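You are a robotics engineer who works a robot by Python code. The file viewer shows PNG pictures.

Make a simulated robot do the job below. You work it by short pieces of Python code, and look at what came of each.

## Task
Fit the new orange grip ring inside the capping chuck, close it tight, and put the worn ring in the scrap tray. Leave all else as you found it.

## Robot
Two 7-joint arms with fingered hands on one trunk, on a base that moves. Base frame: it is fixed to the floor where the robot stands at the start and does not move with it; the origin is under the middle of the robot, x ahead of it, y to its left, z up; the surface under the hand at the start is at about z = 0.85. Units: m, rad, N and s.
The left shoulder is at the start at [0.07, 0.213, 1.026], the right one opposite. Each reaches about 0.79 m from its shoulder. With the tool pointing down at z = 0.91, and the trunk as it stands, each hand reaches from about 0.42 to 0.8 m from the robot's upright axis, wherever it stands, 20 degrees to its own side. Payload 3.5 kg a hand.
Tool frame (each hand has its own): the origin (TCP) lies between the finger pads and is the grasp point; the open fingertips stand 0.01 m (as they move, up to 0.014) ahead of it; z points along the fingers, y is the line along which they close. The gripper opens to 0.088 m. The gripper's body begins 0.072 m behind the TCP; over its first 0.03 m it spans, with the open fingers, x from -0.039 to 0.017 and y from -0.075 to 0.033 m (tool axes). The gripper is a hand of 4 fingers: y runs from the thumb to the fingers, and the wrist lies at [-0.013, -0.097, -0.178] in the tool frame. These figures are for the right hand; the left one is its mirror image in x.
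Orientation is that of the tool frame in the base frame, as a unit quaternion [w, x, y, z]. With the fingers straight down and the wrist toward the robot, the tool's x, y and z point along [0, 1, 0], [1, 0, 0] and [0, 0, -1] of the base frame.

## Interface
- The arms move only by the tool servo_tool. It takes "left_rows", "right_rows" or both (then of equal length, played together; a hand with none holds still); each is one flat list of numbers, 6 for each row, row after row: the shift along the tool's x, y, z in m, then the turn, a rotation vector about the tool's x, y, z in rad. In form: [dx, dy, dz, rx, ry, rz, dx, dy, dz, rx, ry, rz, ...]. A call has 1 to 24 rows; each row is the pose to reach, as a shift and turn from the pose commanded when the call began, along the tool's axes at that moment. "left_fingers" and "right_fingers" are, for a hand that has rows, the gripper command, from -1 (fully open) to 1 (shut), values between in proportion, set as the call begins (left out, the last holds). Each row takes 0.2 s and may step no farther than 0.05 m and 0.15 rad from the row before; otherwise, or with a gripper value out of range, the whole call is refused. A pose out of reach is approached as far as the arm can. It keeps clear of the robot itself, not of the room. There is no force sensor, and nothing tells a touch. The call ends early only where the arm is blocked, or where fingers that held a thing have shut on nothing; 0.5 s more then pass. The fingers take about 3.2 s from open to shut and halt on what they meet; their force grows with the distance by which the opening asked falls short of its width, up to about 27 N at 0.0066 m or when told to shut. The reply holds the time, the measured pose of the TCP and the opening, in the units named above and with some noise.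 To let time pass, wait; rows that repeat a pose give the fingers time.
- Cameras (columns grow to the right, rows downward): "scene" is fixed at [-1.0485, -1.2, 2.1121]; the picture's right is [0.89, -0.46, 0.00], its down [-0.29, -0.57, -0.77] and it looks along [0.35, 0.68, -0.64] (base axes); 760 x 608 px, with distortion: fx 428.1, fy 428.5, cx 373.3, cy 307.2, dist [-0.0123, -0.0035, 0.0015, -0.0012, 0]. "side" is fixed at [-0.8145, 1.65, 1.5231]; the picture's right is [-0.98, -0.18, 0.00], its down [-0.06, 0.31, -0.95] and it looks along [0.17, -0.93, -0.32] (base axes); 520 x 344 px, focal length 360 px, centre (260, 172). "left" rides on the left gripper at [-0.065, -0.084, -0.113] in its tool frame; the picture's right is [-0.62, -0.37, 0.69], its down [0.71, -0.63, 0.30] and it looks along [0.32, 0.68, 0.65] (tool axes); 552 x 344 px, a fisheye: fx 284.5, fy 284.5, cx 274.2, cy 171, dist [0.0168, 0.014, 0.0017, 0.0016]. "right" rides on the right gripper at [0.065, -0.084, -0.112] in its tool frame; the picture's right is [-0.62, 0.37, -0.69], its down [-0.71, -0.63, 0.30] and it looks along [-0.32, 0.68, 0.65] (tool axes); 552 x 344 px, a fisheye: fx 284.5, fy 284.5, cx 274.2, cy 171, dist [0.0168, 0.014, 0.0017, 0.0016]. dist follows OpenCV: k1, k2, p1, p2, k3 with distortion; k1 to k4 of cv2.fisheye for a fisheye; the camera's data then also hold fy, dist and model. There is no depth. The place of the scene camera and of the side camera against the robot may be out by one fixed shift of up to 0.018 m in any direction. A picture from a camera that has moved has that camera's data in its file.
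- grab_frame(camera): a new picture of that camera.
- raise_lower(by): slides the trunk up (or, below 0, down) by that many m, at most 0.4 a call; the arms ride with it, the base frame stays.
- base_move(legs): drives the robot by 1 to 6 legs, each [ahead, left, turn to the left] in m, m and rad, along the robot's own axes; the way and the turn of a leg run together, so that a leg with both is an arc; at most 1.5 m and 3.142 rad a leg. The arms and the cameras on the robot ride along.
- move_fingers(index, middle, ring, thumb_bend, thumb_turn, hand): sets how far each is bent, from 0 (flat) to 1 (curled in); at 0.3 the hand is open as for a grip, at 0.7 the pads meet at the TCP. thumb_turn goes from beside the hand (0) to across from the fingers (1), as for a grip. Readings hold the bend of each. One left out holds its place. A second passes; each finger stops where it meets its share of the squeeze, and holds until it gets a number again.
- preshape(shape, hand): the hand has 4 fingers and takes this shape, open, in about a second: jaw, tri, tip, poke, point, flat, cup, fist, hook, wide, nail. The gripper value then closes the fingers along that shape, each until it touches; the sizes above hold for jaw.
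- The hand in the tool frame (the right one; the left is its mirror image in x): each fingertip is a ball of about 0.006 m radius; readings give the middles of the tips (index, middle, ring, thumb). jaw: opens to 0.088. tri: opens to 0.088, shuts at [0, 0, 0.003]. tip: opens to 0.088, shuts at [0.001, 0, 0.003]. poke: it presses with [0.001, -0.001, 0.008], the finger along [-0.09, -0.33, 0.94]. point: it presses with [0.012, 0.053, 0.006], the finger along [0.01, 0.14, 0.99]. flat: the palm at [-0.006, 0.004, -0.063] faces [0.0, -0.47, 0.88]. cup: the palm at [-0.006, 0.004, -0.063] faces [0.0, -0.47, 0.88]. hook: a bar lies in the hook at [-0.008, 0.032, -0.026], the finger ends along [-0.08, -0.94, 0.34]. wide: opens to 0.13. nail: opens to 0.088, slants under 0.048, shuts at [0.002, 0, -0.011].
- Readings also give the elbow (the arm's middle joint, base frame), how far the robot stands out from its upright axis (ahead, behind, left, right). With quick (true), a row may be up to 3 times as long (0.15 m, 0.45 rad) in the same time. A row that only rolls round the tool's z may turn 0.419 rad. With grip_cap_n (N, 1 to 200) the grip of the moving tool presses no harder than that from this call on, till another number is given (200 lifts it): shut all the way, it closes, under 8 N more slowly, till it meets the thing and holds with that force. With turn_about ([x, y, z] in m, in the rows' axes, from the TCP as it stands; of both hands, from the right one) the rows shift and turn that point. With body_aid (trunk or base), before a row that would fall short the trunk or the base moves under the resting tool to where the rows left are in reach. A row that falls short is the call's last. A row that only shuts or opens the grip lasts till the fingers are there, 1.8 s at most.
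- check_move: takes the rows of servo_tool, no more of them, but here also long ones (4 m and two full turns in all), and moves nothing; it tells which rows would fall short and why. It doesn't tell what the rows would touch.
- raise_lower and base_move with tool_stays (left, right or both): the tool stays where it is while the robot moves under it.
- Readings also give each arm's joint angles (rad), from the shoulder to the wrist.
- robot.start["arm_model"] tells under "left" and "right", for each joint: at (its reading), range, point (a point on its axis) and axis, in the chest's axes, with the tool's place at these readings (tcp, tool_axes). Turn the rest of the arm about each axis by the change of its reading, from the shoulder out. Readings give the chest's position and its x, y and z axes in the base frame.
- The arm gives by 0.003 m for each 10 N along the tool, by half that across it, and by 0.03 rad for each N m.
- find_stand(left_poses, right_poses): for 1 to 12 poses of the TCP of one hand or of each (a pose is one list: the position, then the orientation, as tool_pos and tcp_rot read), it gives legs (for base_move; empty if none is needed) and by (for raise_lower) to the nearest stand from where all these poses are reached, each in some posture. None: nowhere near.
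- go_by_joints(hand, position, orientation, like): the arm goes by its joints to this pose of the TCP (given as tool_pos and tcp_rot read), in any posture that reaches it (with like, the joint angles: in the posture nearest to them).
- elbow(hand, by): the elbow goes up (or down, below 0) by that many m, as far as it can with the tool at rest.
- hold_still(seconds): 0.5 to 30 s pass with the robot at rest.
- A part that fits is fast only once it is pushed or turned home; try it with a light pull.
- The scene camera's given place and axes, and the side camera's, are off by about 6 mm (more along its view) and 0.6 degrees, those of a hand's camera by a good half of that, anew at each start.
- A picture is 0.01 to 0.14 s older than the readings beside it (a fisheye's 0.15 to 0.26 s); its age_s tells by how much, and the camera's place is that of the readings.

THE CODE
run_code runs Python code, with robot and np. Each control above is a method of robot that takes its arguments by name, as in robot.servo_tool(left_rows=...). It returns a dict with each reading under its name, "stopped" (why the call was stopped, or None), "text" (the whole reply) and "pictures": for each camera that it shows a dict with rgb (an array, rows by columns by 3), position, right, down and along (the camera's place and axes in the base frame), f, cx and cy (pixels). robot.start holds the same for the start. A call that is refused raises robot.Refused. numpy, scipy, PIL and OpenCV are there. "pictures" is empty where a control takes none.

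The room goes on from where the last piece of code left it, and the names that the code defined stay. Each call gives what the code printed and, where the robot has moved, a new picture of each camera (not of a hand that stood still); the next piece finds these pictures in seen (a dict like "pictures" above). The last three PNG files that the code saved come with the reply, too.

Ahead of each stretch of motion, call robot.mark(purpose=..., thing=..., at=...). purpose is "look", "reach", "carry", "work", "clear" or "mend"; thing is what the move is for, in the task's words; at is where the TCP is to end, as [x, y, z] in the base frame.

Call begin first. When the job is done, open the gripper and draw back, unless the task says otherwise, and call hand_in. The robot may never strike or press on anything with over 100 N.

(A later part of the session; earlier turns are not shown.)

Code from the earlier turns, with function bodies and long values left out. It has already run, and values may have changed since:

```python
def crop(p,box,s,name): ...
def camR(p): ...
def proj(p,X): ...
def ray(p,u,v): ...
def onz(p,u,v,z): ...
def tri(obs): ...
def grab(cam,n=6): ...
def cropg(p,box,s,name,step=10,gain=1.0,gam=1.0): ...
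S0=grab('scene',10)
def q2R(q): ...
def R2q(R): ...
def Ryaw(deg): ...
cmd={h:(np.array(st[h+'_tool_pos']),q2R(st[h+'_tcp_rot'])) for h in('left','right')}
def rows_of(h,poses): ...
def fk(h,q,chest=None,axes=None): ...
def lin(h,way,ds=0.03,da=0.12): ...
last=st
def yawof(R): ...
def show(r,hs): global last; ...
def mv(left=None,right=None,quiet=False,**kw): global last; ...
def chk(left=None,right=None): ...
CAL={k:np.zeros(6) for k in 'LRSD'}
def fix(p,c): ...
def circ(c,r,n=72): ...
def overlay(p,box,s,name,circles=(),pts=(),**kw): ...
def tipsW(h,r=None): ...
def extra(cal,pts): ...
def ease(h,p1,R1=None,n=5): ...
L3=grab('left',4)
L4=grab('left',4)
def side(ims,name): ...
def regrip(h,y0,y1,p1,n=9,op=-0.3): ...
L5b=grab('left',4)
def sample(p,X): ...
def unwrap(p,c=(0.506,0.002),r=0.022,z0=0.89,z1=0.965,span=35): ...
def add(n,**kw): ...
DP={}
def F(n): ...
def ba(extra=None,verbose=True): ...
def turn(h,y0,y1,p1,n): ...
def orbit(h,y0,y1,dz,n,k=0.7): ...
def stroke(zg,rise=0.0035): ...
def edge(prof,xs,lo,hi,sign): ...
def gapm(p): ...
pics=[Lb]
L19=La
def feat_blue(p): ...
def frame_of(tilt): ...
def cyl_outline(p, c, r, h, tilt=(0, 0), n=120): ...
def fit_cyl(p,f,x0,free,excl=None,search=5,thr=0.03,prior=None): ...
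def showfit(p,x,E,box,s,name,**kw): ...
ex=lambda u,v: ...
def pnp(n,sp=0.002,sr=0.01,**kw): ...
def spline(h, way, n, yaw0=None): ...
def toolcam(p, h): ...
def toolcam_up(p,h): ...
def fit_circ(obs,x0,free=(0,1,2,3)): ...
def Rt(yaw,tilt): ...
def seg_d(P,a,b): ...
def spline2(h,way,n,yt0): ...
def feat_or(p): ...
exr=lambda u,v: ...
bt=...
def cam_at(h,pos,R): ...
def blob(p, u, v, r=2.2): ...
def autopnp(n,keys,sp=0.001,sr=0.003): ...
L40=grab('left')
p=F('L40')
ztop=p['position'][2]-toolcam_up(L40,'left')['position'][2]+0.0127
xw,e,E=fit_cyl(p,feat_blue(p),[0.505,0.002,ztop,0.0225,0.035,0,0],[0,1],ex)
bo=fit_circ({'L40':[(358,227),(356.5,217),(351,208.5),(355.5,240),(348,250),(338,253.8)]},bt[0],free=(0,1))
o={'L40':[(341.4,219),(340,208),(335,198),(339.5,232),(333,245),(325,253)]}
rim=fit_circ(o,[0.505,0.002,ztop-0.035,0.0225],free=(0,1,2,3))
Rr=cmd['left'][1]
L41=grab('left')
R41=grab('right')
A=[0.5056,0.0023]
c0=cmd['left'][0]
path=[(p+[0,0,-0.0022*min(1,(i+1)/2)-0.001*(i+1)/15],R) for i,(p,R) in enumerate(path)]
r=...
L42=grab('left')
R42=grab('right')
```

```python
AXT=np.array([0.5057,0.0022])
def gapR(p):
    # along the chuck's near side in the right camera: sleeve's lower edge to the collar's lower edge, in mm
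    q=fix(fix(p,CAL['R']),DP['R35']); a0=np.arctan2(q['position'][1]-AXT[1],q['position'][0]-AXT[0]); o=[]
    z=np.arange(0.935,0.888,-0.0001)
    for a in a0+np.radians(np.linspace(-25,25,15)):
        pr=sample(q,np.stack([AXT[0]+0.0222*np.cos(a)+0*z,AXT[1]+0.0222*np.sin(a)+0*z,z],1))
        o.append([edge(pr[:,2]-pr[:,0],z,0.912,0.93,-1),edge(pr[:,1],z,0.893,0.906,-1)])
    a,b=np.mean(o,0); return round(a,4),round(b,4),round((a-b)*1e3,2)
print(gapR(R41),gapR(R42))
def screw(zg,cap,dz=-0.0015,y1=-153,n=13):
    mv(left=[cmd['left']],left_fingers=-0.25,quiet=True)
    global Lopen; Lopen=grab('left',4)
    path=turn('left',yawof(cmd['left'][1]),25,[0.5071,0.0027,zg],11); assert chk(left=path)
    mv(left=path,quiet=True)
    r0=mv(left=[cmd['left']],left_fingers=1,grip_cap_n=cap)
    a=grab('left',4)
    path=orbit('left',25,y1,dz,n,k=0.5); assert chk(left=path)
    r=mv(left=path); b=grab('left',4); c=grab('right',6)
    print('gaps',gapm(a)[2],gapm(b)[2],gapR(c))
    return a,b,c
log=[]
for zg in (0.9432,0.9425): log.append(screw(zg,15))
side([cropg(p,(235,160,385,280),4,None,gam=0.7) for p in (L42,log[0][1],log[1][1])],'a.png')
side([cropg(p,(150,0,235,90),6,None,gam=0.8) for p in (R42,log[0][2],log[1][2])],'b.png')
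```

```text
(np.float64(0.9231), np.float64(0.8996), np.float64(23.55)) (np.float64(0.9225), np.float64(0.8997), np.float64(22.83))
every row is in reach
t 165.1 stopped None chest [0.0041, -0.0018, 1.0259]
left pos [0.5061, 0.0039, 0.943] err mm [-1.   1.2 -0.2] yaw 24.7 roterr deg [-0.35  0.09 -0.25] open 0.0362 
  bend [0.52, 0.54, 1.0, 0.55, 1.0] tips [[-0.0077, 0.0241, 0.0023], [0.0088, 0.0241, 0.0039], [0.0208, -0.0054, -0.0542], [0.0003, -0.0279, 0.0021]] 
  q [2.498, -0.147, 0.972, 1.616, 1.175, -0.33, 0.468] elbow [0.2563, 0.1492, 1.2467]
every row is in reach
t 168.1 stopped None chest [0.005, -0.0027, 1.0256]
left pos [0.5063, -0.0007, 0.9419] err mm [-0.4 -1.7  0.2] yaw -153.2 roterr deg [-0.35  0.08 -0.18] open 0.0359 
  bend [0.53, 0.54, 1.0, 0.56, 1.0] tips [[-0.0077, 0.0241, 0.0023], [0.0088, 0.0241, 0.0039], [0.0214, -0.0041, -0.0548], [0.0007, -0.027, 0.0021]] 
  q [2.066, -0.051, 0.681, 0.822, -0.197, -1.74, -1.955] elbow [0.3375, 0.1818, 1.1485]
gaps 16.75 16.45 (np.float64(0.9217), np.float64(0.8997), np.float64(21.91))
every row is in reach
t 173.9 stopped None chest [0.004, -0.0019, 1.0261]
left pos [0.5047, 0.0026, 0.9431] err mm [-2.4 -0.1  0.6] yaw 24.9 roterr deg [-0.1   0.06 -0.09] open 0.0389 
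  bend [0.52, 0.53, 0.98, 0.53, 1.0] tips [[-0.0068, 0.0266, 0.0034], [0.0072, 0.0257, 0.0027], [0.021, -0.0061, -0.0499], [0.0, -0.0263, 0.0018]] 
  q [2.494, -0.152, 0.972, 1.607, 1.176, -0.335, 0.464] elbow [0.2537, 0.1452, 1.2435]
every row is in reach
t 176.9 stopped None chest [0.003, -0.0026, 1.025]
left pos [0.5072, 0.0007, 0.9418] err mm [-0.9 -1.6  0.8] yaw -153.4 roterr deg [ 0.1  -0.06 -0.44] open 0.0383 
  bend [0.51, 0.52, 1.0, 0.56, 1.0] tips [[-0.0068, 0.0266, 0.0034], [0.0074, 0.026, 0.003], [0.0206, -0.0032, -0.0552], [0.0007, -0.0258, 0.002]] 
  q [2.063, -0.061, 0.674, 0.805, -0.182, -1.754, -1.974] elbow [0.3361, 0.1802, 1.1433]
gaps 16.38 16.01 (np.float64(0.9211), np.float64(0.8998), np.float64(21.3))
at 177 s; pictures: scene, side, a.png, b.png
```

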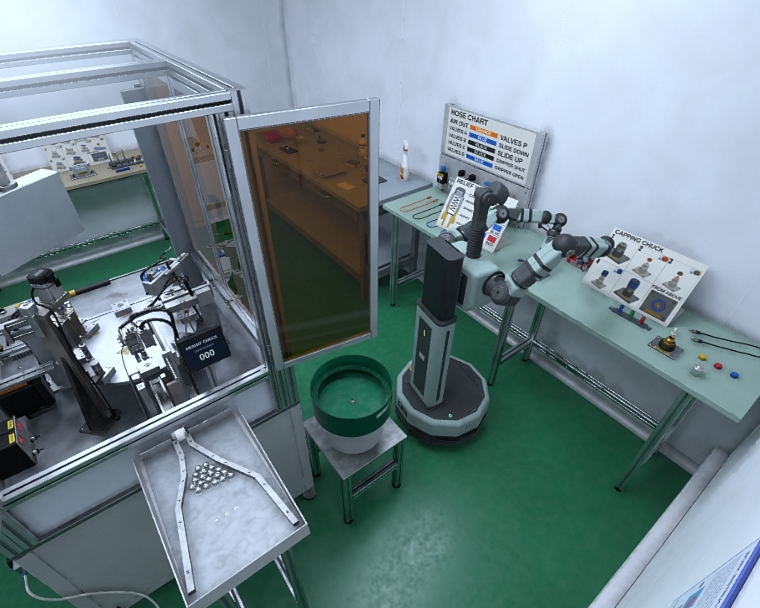

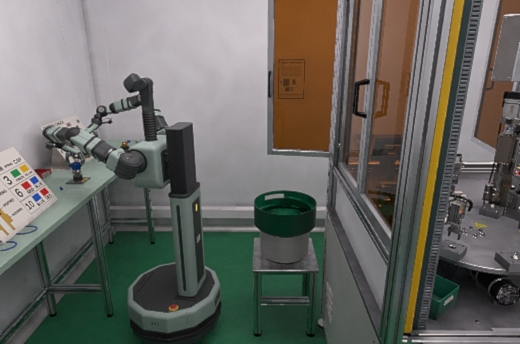

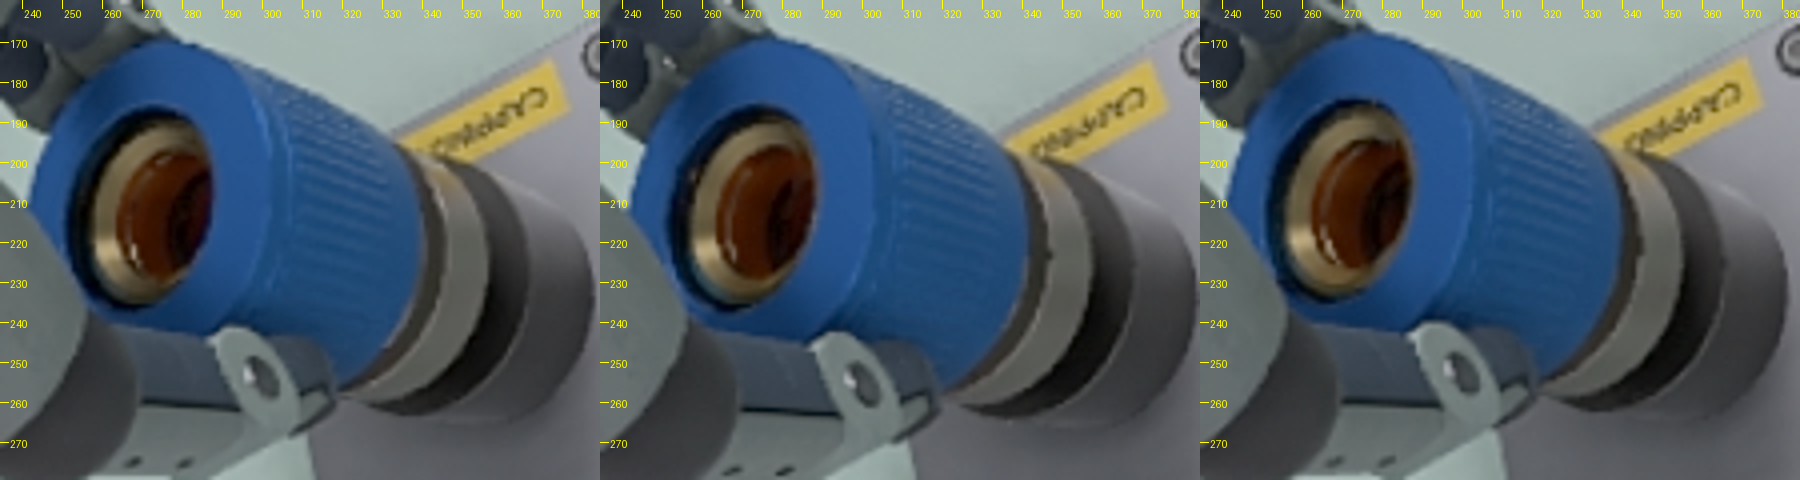

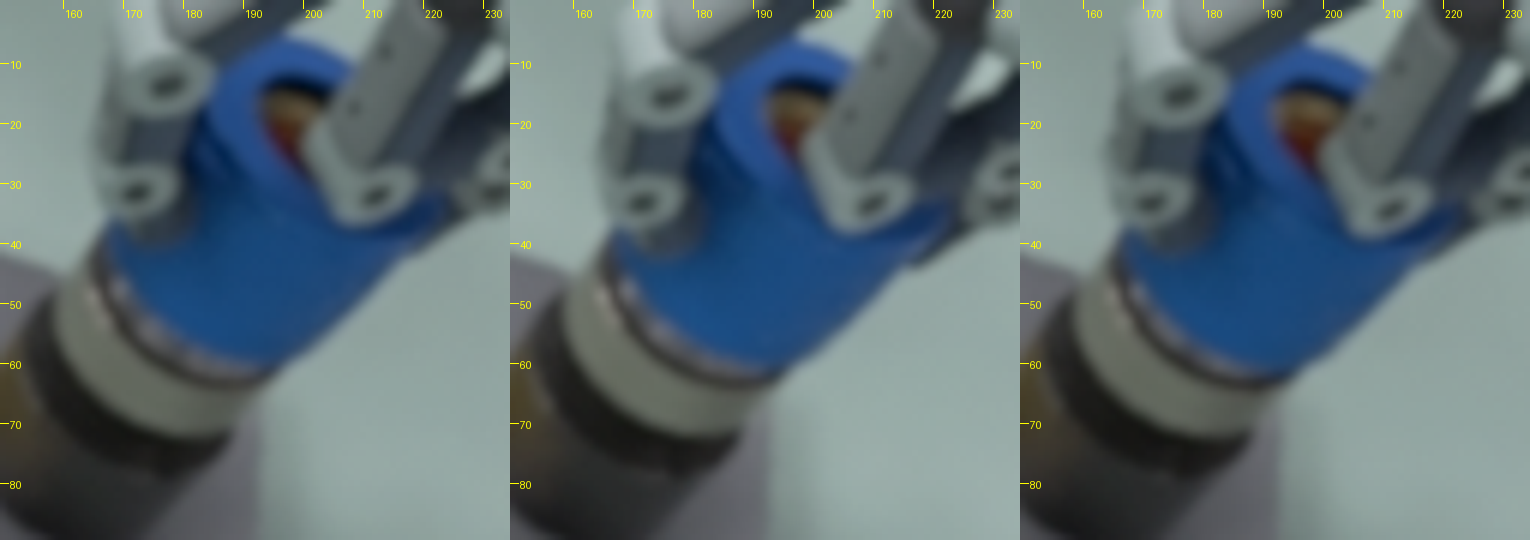

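```python
g0=gapR(log[-1][2])[2]
for zg in (0.9418,0.941,0.9403,0.9396):
    log.append(screw(zg,15)); g=gapR(log[-1][2])[2]
    if g0-g<0.3 or last['stopped']: print('did not sink'); break
    g0=g
side([cropg(l[1],(235,160,375,280),3.3,None,gam=0.7) for l in log[2:]],'a.png')
side([cropg(l[2],(150,0,235,90),5,None,gam=0.8) for l in log[2:]],'b.png')
```

```text
every row is in reach
t 182.5 stopped None chest [0.003, -0.0005, 1.0257]
left pos [0.5052, 0.0027, 0.9435] err mm [-1.9  0.   1.7] yaw 24.7 roterr deg [-0.13  0.22 -0.25] open 0.0385 
  bend [0.52, 0.53, 0.98, 0.54, 1.0] tips [[-0.0069, 0.0245, 0.0035], [0.0079, 0.0247, 0.0028], [0.0207, -0.0065, -0.0511], [0.0003, -0.0262, 0.0022]] 
  q [2.484, -0.143, 0.986, 1.607, 1.192, -0.325, 0.457] elbow [0.2578, 0.1498, 1.2471]
every row is in reach
t 185.5 stopped None chest [0.0044, -0.0021, 1.0249]
left pos [0.5072, -0.0, 0.9414] err mm [-0.4 -2.2  1.1] yaw -153.6 roterr deg [-0.26  0.02 -0.6 ] open 0.0378 
  bend [0.52, 0.53, 1.0, 0.55, 1.0] tips [[-0.0069, 0.0245, 0.0035], [0.0082, 0.0254, 0.004], [0.0206, -0.0035, -0.0546], [0.0003, -0.0262, 0.0022]] 
  q [2.065, -0.056, 0.677, 0.813, -0.182, -1.751, -1.974] elbow [0.3386, 0.1796, 1.1441]
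gaps 15.84 15.42 (np.float64(0.9195), np.float64(0.8991), np.float64(20.37))
every row is in reach
t 191.1 stopped None chest [0.0035, -0.0006, 1.0254]
left pos [0.5047, 0.0029, 0.9414] err mm [-2.4  0.2  0.4] yaw 25.2 roterr deg [0.06 0.1  0.16] open 0.0382 
  bend [0.51, 0.52, 0.98, 0.55, 1.0] tips [[-0.0077, 0.0258, 0.0022], [0.0082, 0.0252, 0.0036], [0.0215, -0.0056, -0.0509], [0.0004, -0.0255, 0.0024]] 
  q [2.478, -0.148, 0.991, 1.602, 1.204, -0.319, 0.461] elbow [0.2603, 0.1456, 1.2469]
every row is in reach
t 194.1 stopped None chest [0.0022, -0.0017, 1.0257]
left pos [0.5077, 0.0006, 0.9414] err mm [-0.4 -1.4  1.9] yaw -153.1 roterr deg [ 0.1  -0.06 -0.09] open 0.0375 
  bend [0.51, 0.52, 1.0, 0.55, 1.0] tips [[-0.0077, 0.0258, 0.0022], [0.0082, 0.0252, 0.0036], [0.0215, -0.0036, -0.0544], [0.0004, -0.0255, 0.0024]] 
  q [2.07, -0.061, 0.67, 0.815, -0.143, -1.742, -2.007] elbow [0.3415, 0.1767, 1.1445]
gaps 15.35 14.9 (np.float64(0.9182), np.float64(0.8986), np.float64(19.61))
every row is in reach
t 199.7 stopped None chest [0.0029, -0.0008, 1.0257]
left pos [0.5064, 0.0025, 0.9401] err mm [-0.7 -0.2 -0.2] yaw 25.0 roterr deg [ 0.1  -0.06  0.  ] open 0.0388 
  bend [0.51, 0.52, 0.98, 0.53, 1.0] tips [[-0.0082, 0.0263, 0.0037], [0.0075, 0.0256, 0.0039], [0.0212, -0.0059, -0.0506], [-0.0011, -0.0258, 0.0026]] 
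  q [2.464, -0.14, 1.007, 1.602, 1.225, -0.305, 0.456] elbow [0.2637, 0.1458, 1.2438]
every row is in reach
t 202.6 stopped None chest [0.0038, -0.0025, 1.027]
left pos [0.5063, -0.0, 0.9397] err mm [-0.1 -2.4  0.9] yaw -153.4 roterr deg [-0.37 -0.17 -0.44] open 0.037 
  bend [0.52, 0.52, 1.0, 0.53, 1.0] tips [[-0.0082, 0.0263, 0.0037], [0.0074, 0.0244, 0.0038], [0.0212, -0.0028, -0.0551], [-0.0002, -0.0268, 0.0034]] 
  q [2.077, -0.051, 0.67, 0.84, -0.157, -1.728, -2.005] elbow [0.3382, 0.1818, 1.1507]
gaps 14.81 14.52 (np.float64(0.9178), np.float64(0.899), np.float64(18.81))
every row is in reach
t 208.3 stopped None chest [0.0026, -0.0008, 1.0264]
left pos [0.5045, 0.0034, 0.9417] err mm [-2.6  0.7  2.1] yaw 25.0 roterr deg [0.28 0.23 0.  ] open 0.0379 
  bend [0.51, 0.53, 0.99, 0.54, 1.0] tips [[-0.0084, 0.0256, 0.0036], [0.0066, 0.0253, 0.0031], [0.0213, -0.0058, -0.0509], [0.0, -0.0258, 0.0018]] 
  q [2.464, -0.14, 1.005, 1.6, 1.225, -0.309, 0.449] elbow [0.2639, 0.147, 1.2411]
every row is in reach
t 211.3 stopped None chest [0.0028, -0.0024, 1.026]
left pos [0.5084, 0.0004, 0.94] err mm [ 0.1 -1.1  1.9] yaw -153.0 roterr deg [-0.37 -0.17 -0.03] open 0.0374 
  bend [0.52, 0.53, 1.0, 0.54, 1.0] tips [[-0.0076, 0.0257, 0.0034], [0.0066, 0.0253, 0.0031], [0.0215, -0.0036, -0.055], [0.0016, -0.0257, 0.0034]] 
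  q [2.068, -0.054, 0.675, 0.824, -0.178, -1.733, -1.976] elbow [0.3408, 0.1794, 1.1442]
gaps 14.14 13.49 (np.float64(0.9171), np.float64(0.8994), np.float64(17.66))
at 211 s; pictures: scene, side, a.png, b.png
```

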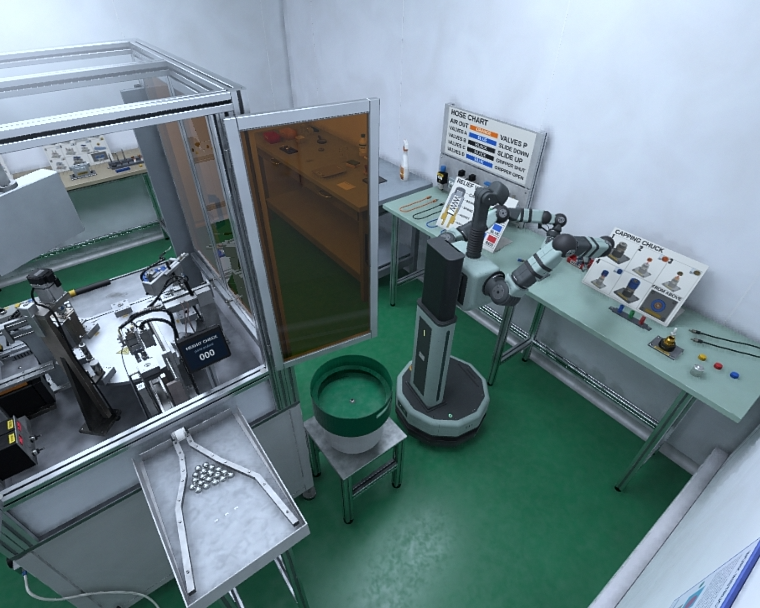

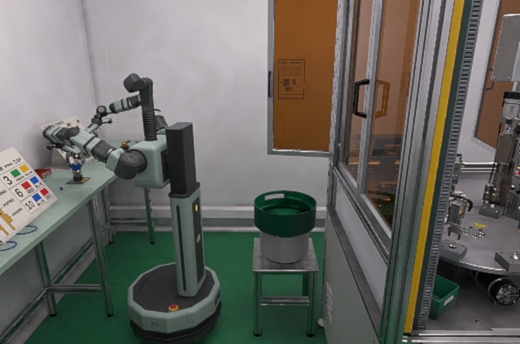

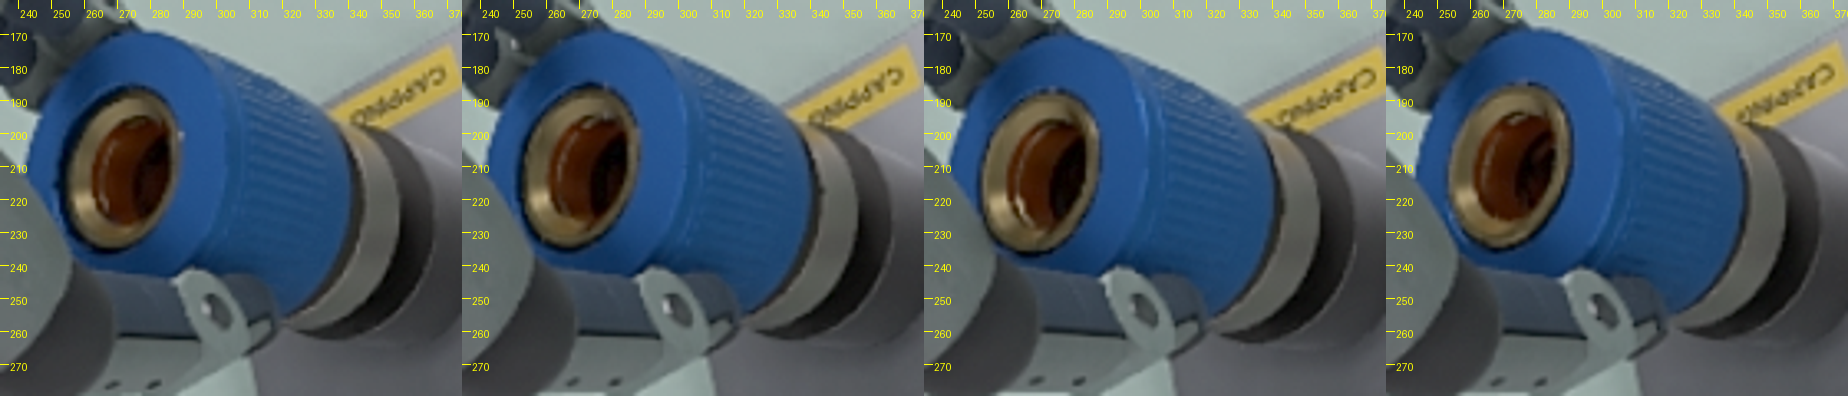

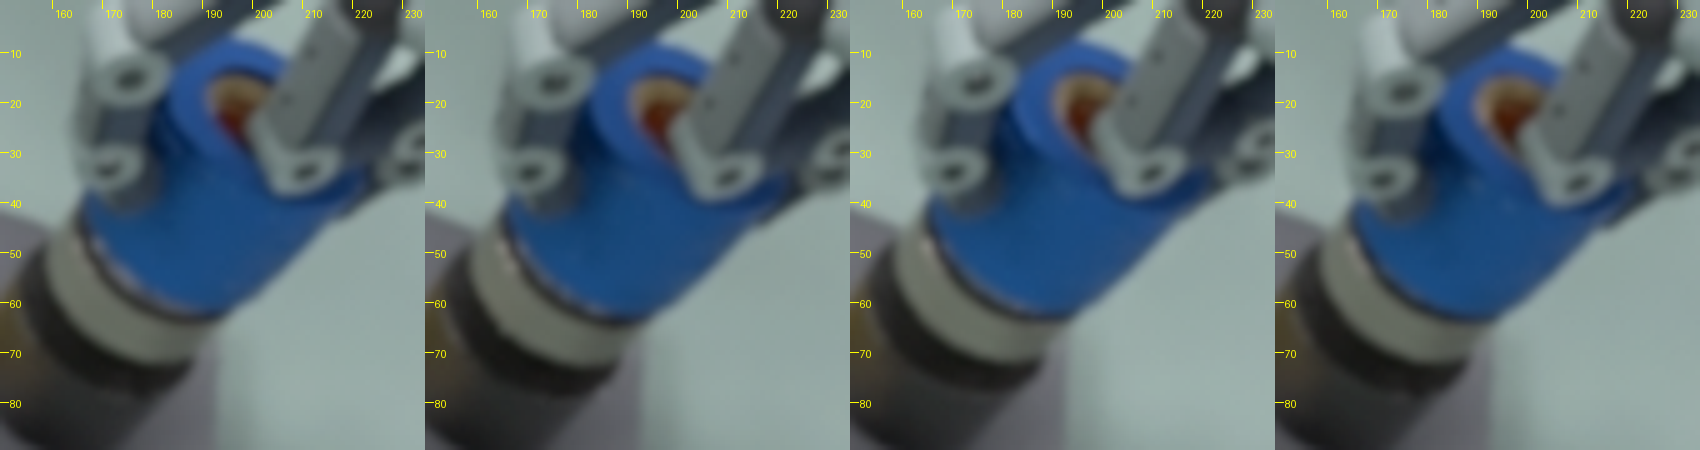

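```python
log.append(screw(0.9388,200,dz=-0.001))
side([cropg(p,(235,160,385,280),4,None,gam=0.7) for p in (L4,log[-2][1],log[-1][1])],'a.png')
```

```text
every row is in reach
t 216.8 stopped None chest [0.0035, -0.002, 1.026]
left pos [0.5046, 0.0029, 0.9404] err mm [-2.5  0.2  1.6] yaw 25.2 roterr deg [-0.13  0.22  0.16] open 0.0355 
  bend [0.52, 0.53, 0.98, 0.56, 1.0] tips [[-0.007, 0.0266, 0.0028], [0.0074, 0.0253, 0.003], [0.0205, -0.0057, -0.0496], [0.0005, -0.026, 0.002]] 
  q [2.473, -0.145, 0.993, 1.606, 1.206, -0.316, 0.461] elbow [0.2637, 0.1447, 1.2424]
every row is in reach
t 219.7 stopped None chest [0.0038, -0.0018, 1.0268]
left pos [0.508, -0.0004, 0.939] err mm [-0.2 -2.4  1.2] yaw -153.0 roterr deg [-0.22 -0.14 -0.03] open 0.0337 
  bend [0.51, 0.53, 1.0, 0.55, 0.99] tips [[-0.0074, 0.0275, 0.0032], [0.009, 0.0249, 0.003], [0.0206, -0.0022, -0.0554], [-0.0014, -0.0248, 0.002]] 
  q [2.066, -0.059, 0.672, 0.819, -0.143, -1.735, -2.009] elbow [0.3376, 0.1763, 1.1454]
gaps 16.79 13.14 (np.float64(0.9161), np.float64(0.8993), np.float64(16.81))
at 220 s; pictures: scene, left, side, a.png
```

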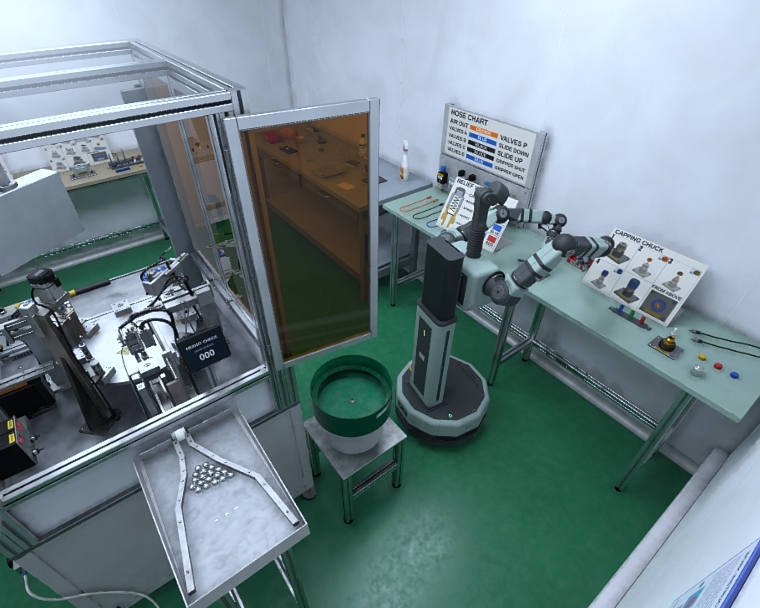

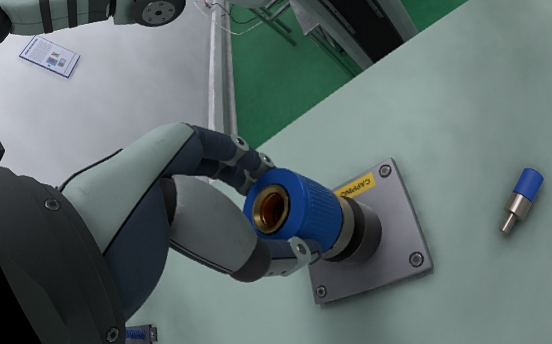

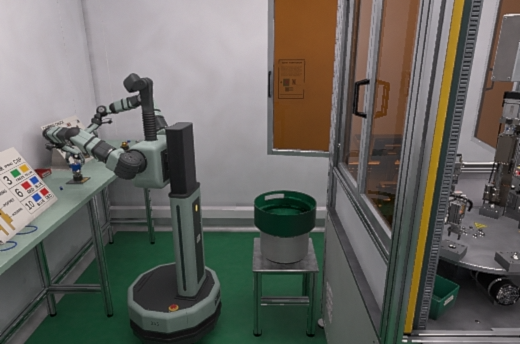

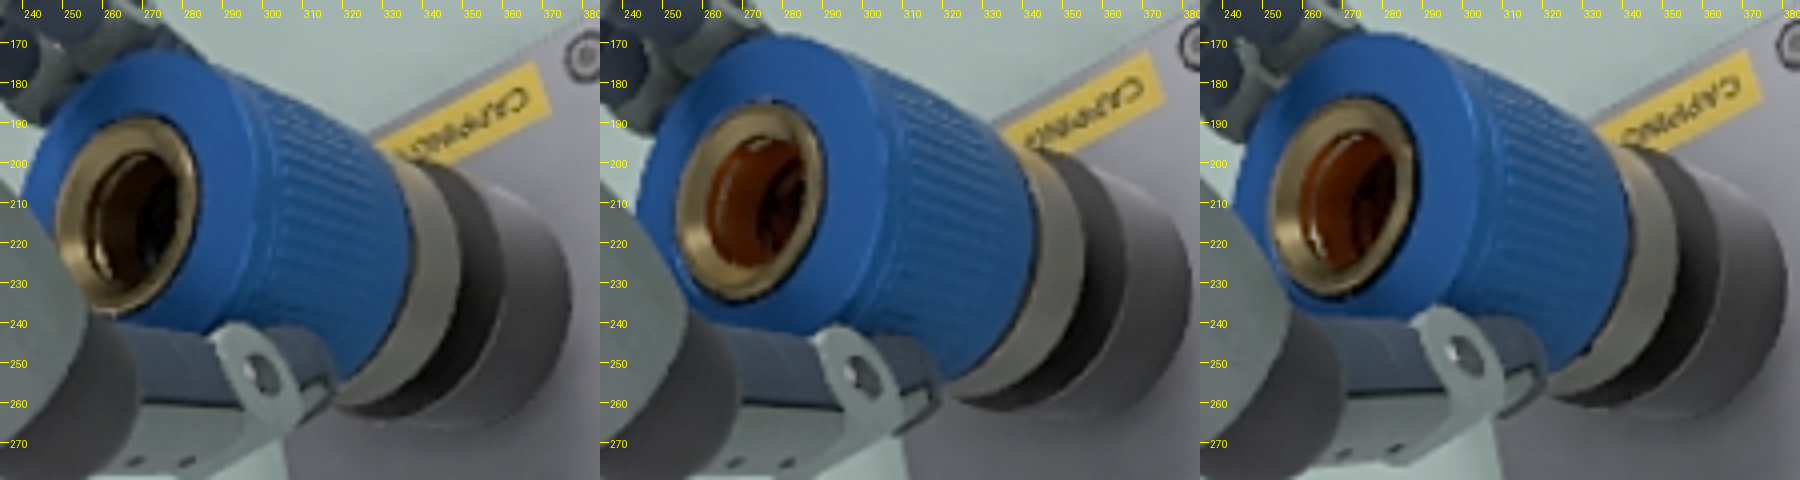

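```python
mv(left=[cmd['left']],left_fingers=-0.25,quiet=True)
path=turn('left',-153,-70,[0.5071,0.0027,0.9383],7); assert chk(left=path)
mv(left=path,quiet=True)
r0=mv(left=[cmd['left']],left_fingers=1,grip_cap_n=200)
L50=grab('left',6)
path=orbit('left',-70,-115,-0.0004,9,k=0.7); assert chk(left=path)
r=mv(left=path); L51=grab('left',6); R51=grab('right',6)
print(gapm(L51),gapR(R51))
side([cropg(p,(225,150,375,280),5,None,gam=0.7) for p in (L50,L51)],'a.png')
```

```text
every row is in reach
t 224.4 stopped None chest [0.003, -0.0011, 1.0254]
left pos [0.505, 0.0023, 0.9393] err mm [-2.1 -0.4  1. ] yaw -70.2 roterr deg [-0.09 -0.13 -0.19] open 0.0349 
  bend [0.52, 0.52, 0.98, 0.55, 1.0] tips [[-0.0066, 0.0254, 0.003], [0.0084, 0.026, 0.0026], [0.0209, -0.006, -0.0513], [-0.0009, -0.0258, 0.0022]] 
  q [2.339, 0.361, 0.902, 1.667, 0.384, -0.527, -1.14] elbow [0.288, 0.2972, 1.21]
every row is in reach
t 226.5 stopped None chest [0.0063, -0.0025, 1.0251]
left pos [0.5121, 0.0024, 0.9385] err mm [ 4.8 -0.6  0.6] yaw -113.1 roterr deg [ 0.15 -0.39  1.93] open 0.0342 
  bend [0.5, 0.55, 1.0, 0.55, 0.98] tips [[-0.0062, 0.0281, 0.0041], [0.0098, 0.0238, 0.0027], [0.0207, -0.0042, -0.0559], [-0.0042, -0.0253, 0.0018]] 
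  q [2.227, 0.187, 0.782, 1.269, 0.127, -1.161, -1.672] elbow [0.3138, 0.2472, 1.1904]
[341.69 354.88  13.19 257.01 -84.68] (np.float64(0.9179), np.float64(0.901), np.float64(16.96))
at 226 s; pictures: scene, left, side, a.png
```

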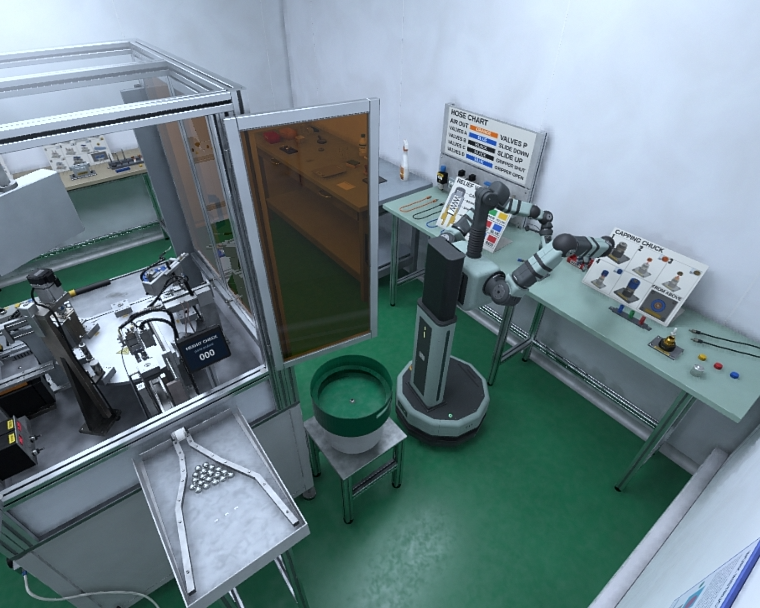

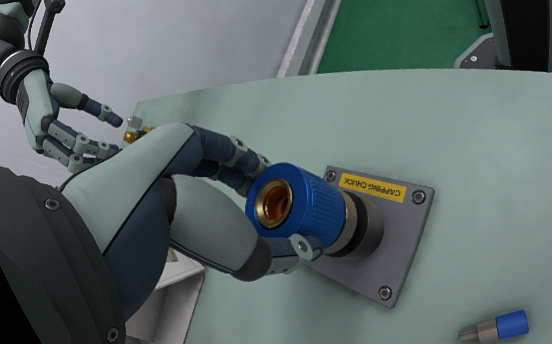

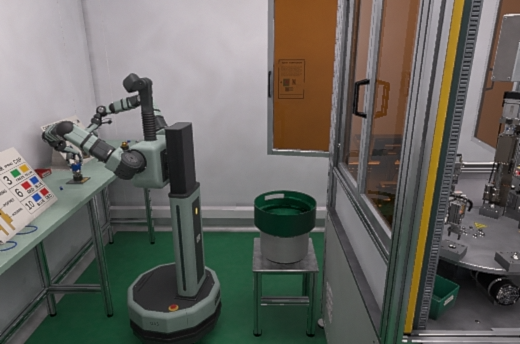

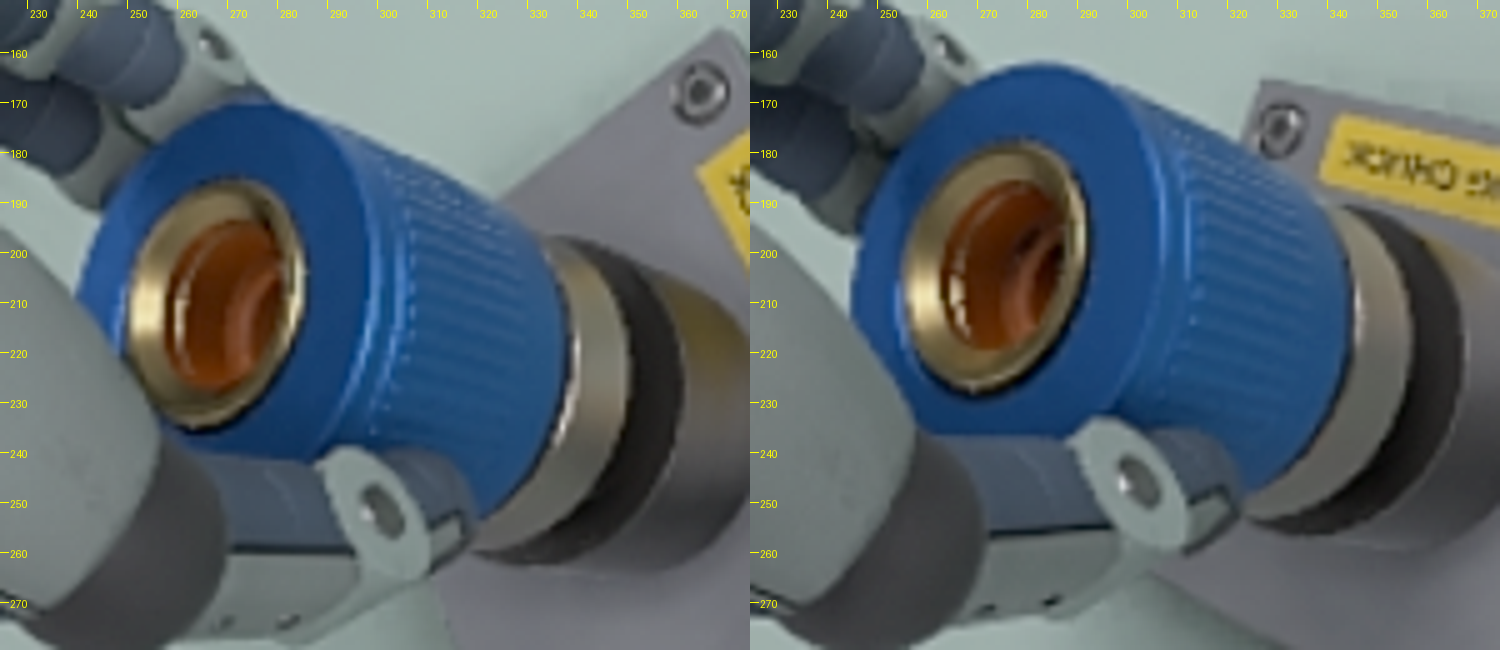

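```python
robot.mark(purpose='clear',thing='capping chuck',at=[0.50,0.13,1.05])
r=mv(left=[cmd['left']],left_fingers=-0.45)
L52=grab('left',6)
c0=cmd['left'][0]
pl=spline('left',[(0.35,c0+[0,0,0.05],-115),(0.9,[0.50,0.126,1.049],-76),(1,[0.50,0.13,1.05],-75)],13)
if chk(left=pl): r=mv(left=pl,right=[cmd['right']]*13,left_fingers=-1,right_fingers=-1)
L53=grab('left',6); R53=grab('right',6); S53=grab('scene',8)
print(gapm(L52),gapm(L3),gapR(R53))
side([cropg(p,(225,150,375,280),5,None,gam=0.7) for p in (L3,L52)],'a.png')
side([cropg(p,(480,200,760,400),3,None) for p in (S0,S53)],'b.png')
u,v=proj(F('L53'),[0.5056,0.0023,0.92])[0].astype(int)
side([cropg(L53,(u-55,v-50,u+75,v+70),6,None,gam=0.8),cropg(R53,(115,0,235,125),6,None,gam=0.8)],'c.png')
```

```text
t 228.2 stopped None chest [0.0034, -0.0003, 1.0256]
left pos [0.5059, 0.0027, 0.9388] err mm [-1.4 -0.3  0.9] yaw -115.0 roterr deg [ 0.11 -0.02  0.04] open 0.0644 
  bend [0.4, 0.41, 0.95, 0.42, 0.99] tips [[-0.0072, 0.0388, 0.0035], [0.0067, 0.0374, 0.0041], [0.0214, -0.0059, -0.0463], [-0.0001, -0.0392, 0.0021]] 
  q [2.224, 0.178, 0.778, 1.262, 0.12, -1.189, -1.684] elbow [0.317, 0.2415, 1.1869]
max step 0.0264 0.137
every row is in reach
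t 231.3 stopped None chest [0.0032, 0.0002, 1.0256]
left pos [0.4983, 0.1308, 1.0496] err mm [-1.7  0.8 -0.4] yaw -74.8 roterr deg [-0.13  0.1   0.17] open 0.0825 
  bend [0.3, 0.3, 0.95, 0.34, 0.97] tips [[-0.0068, 0.0492, 0.0022], [0.0069, 0.0495, 0.0031], [0.0214, -0.0059, -0.0463], [0.0004, -0.0495, 0.0016]] 
  q [2.611, 0.553, 0.745, 1.534, 0.456, -1.002, -1.374] elbow [0.2194, 0.3503, 1.2414]
right pos [0.5383, -0.1984, 1.0115] err mm [-1.7  1.6  1.5] yaw 59.7 roterr deg [ 0.25  0.05 -0.27] open 0.086 
  bend [0.3, 0.31, 0.95, 0.32, 0.97] tips [[0.0072, 0.0494, 0.0019], [-0.0069, 0.0493, 0.0033], [-0.021, -0.0056, -0.0466], [0.0011, -0.0499, 0.0005]] 
  q [2.681, 0.302, -0.037, 1.497, -0.56, -0.85, -0.761] elbow [0.2207, -0.301, 1.2646]
[337.65 350.43  12.78 256.76 -80.89] [336.77 349.67  12.9  250.62 -86.15] (np.float64(0.9158), np.float64(0.8989), np.float64(16.86))
at 231 s; pictures: scene, right, left, side, a.png, b.png, c.png
```

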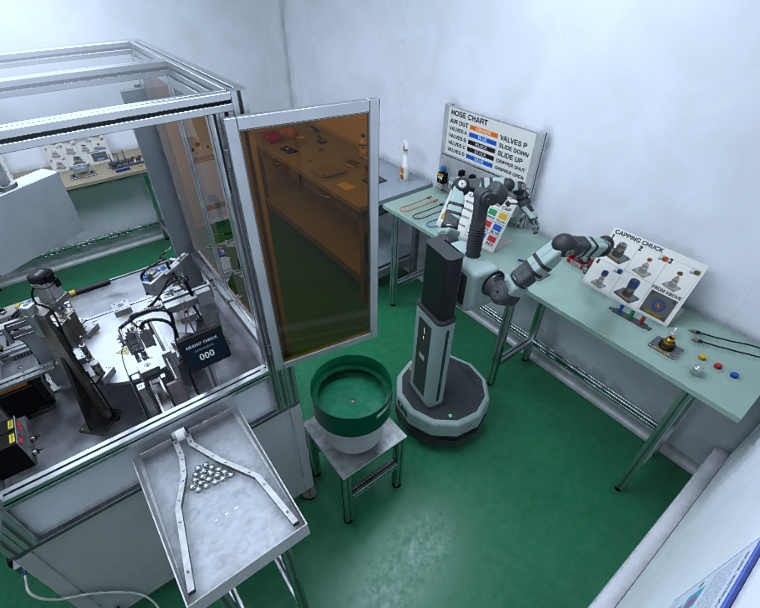

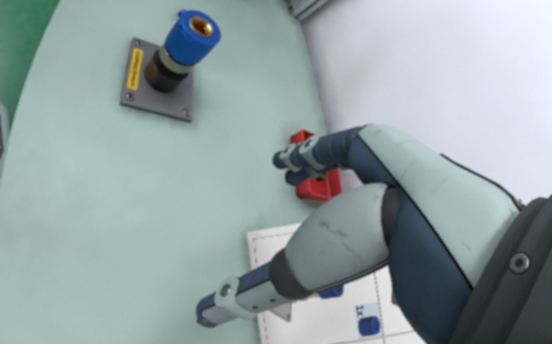

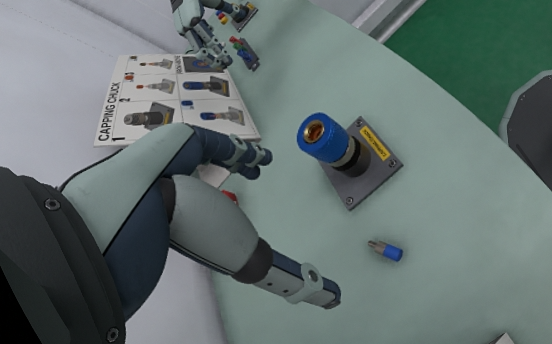

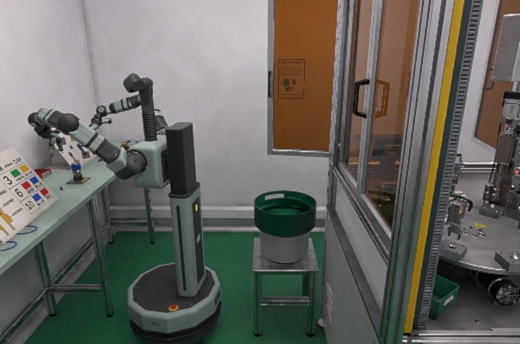

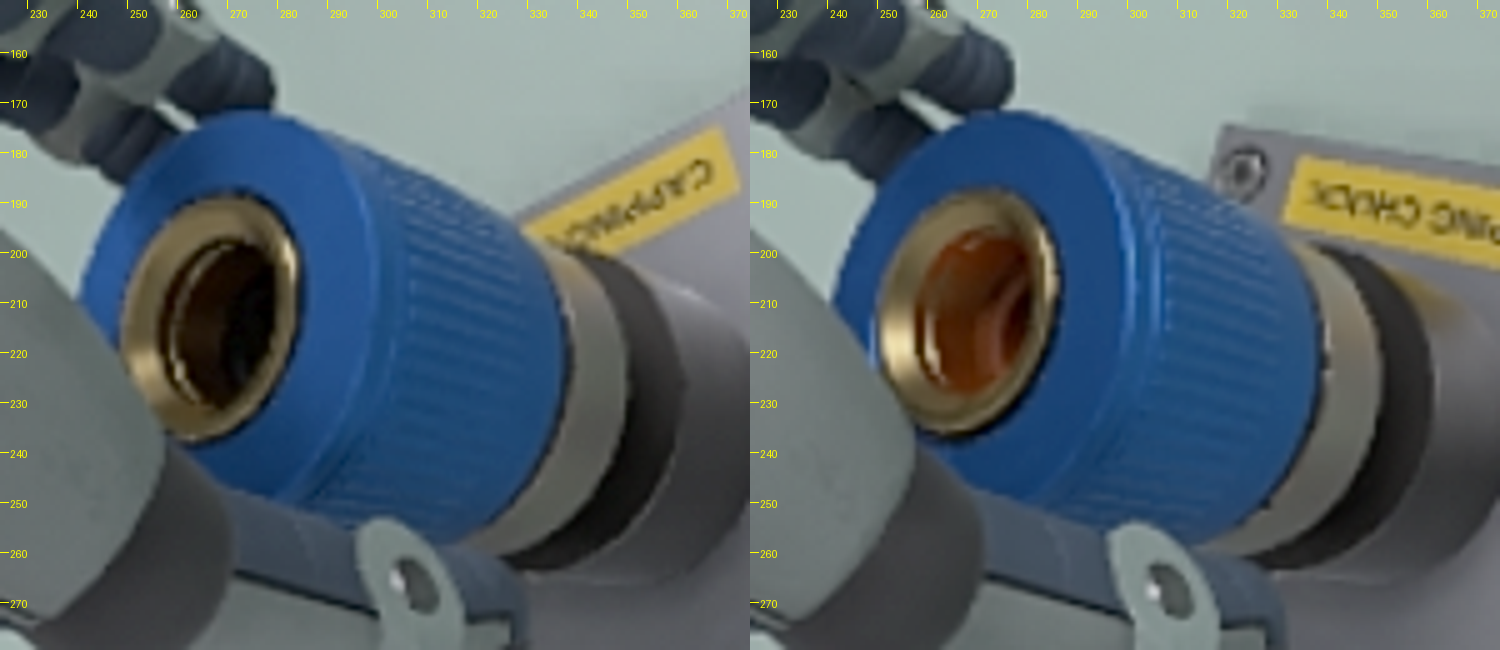

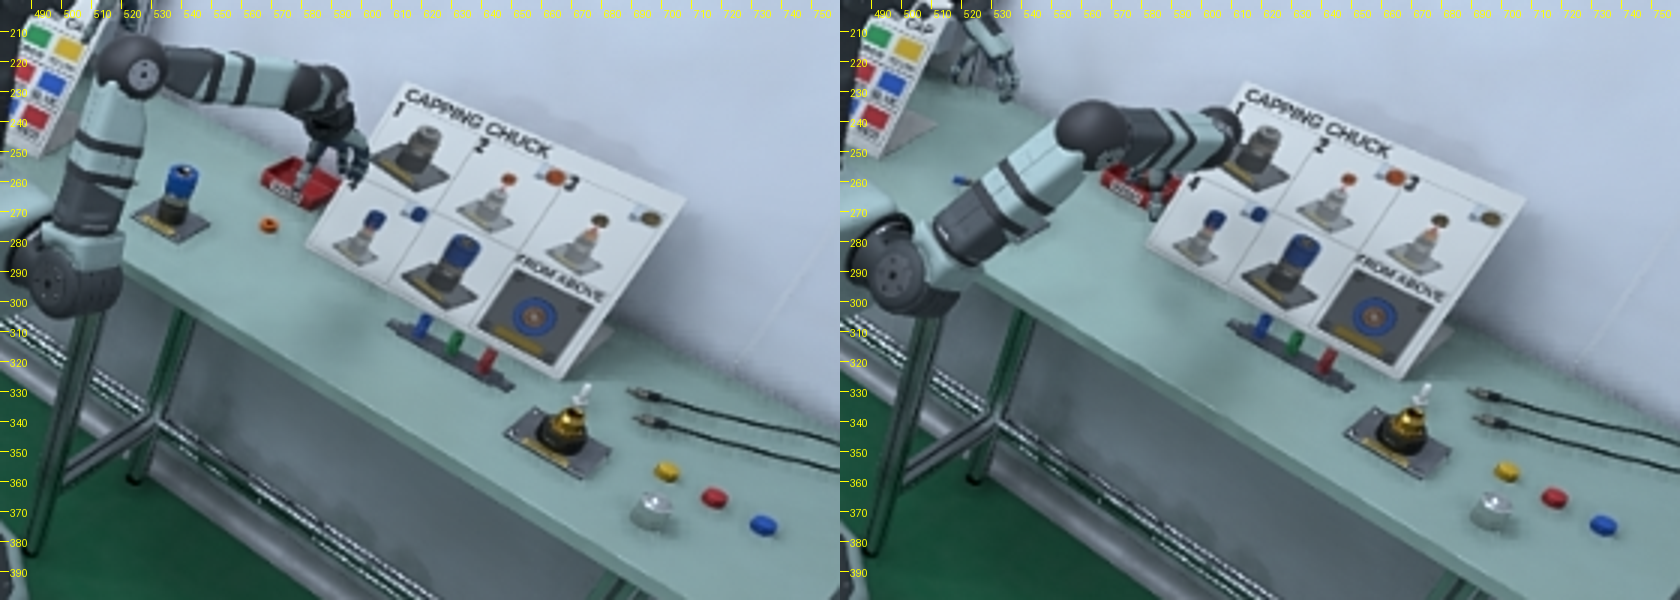

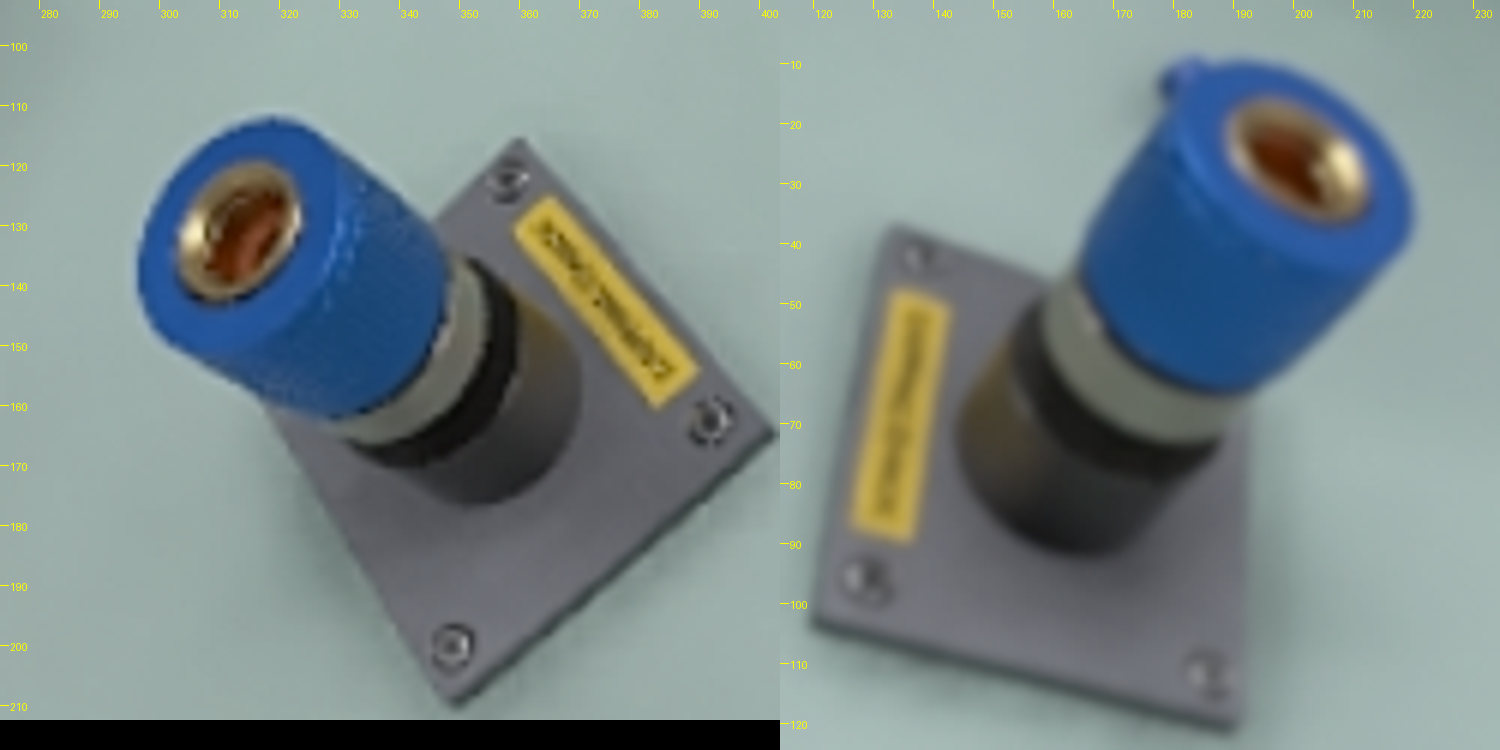

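Request:
hand_in()

```text
Handed in.
```

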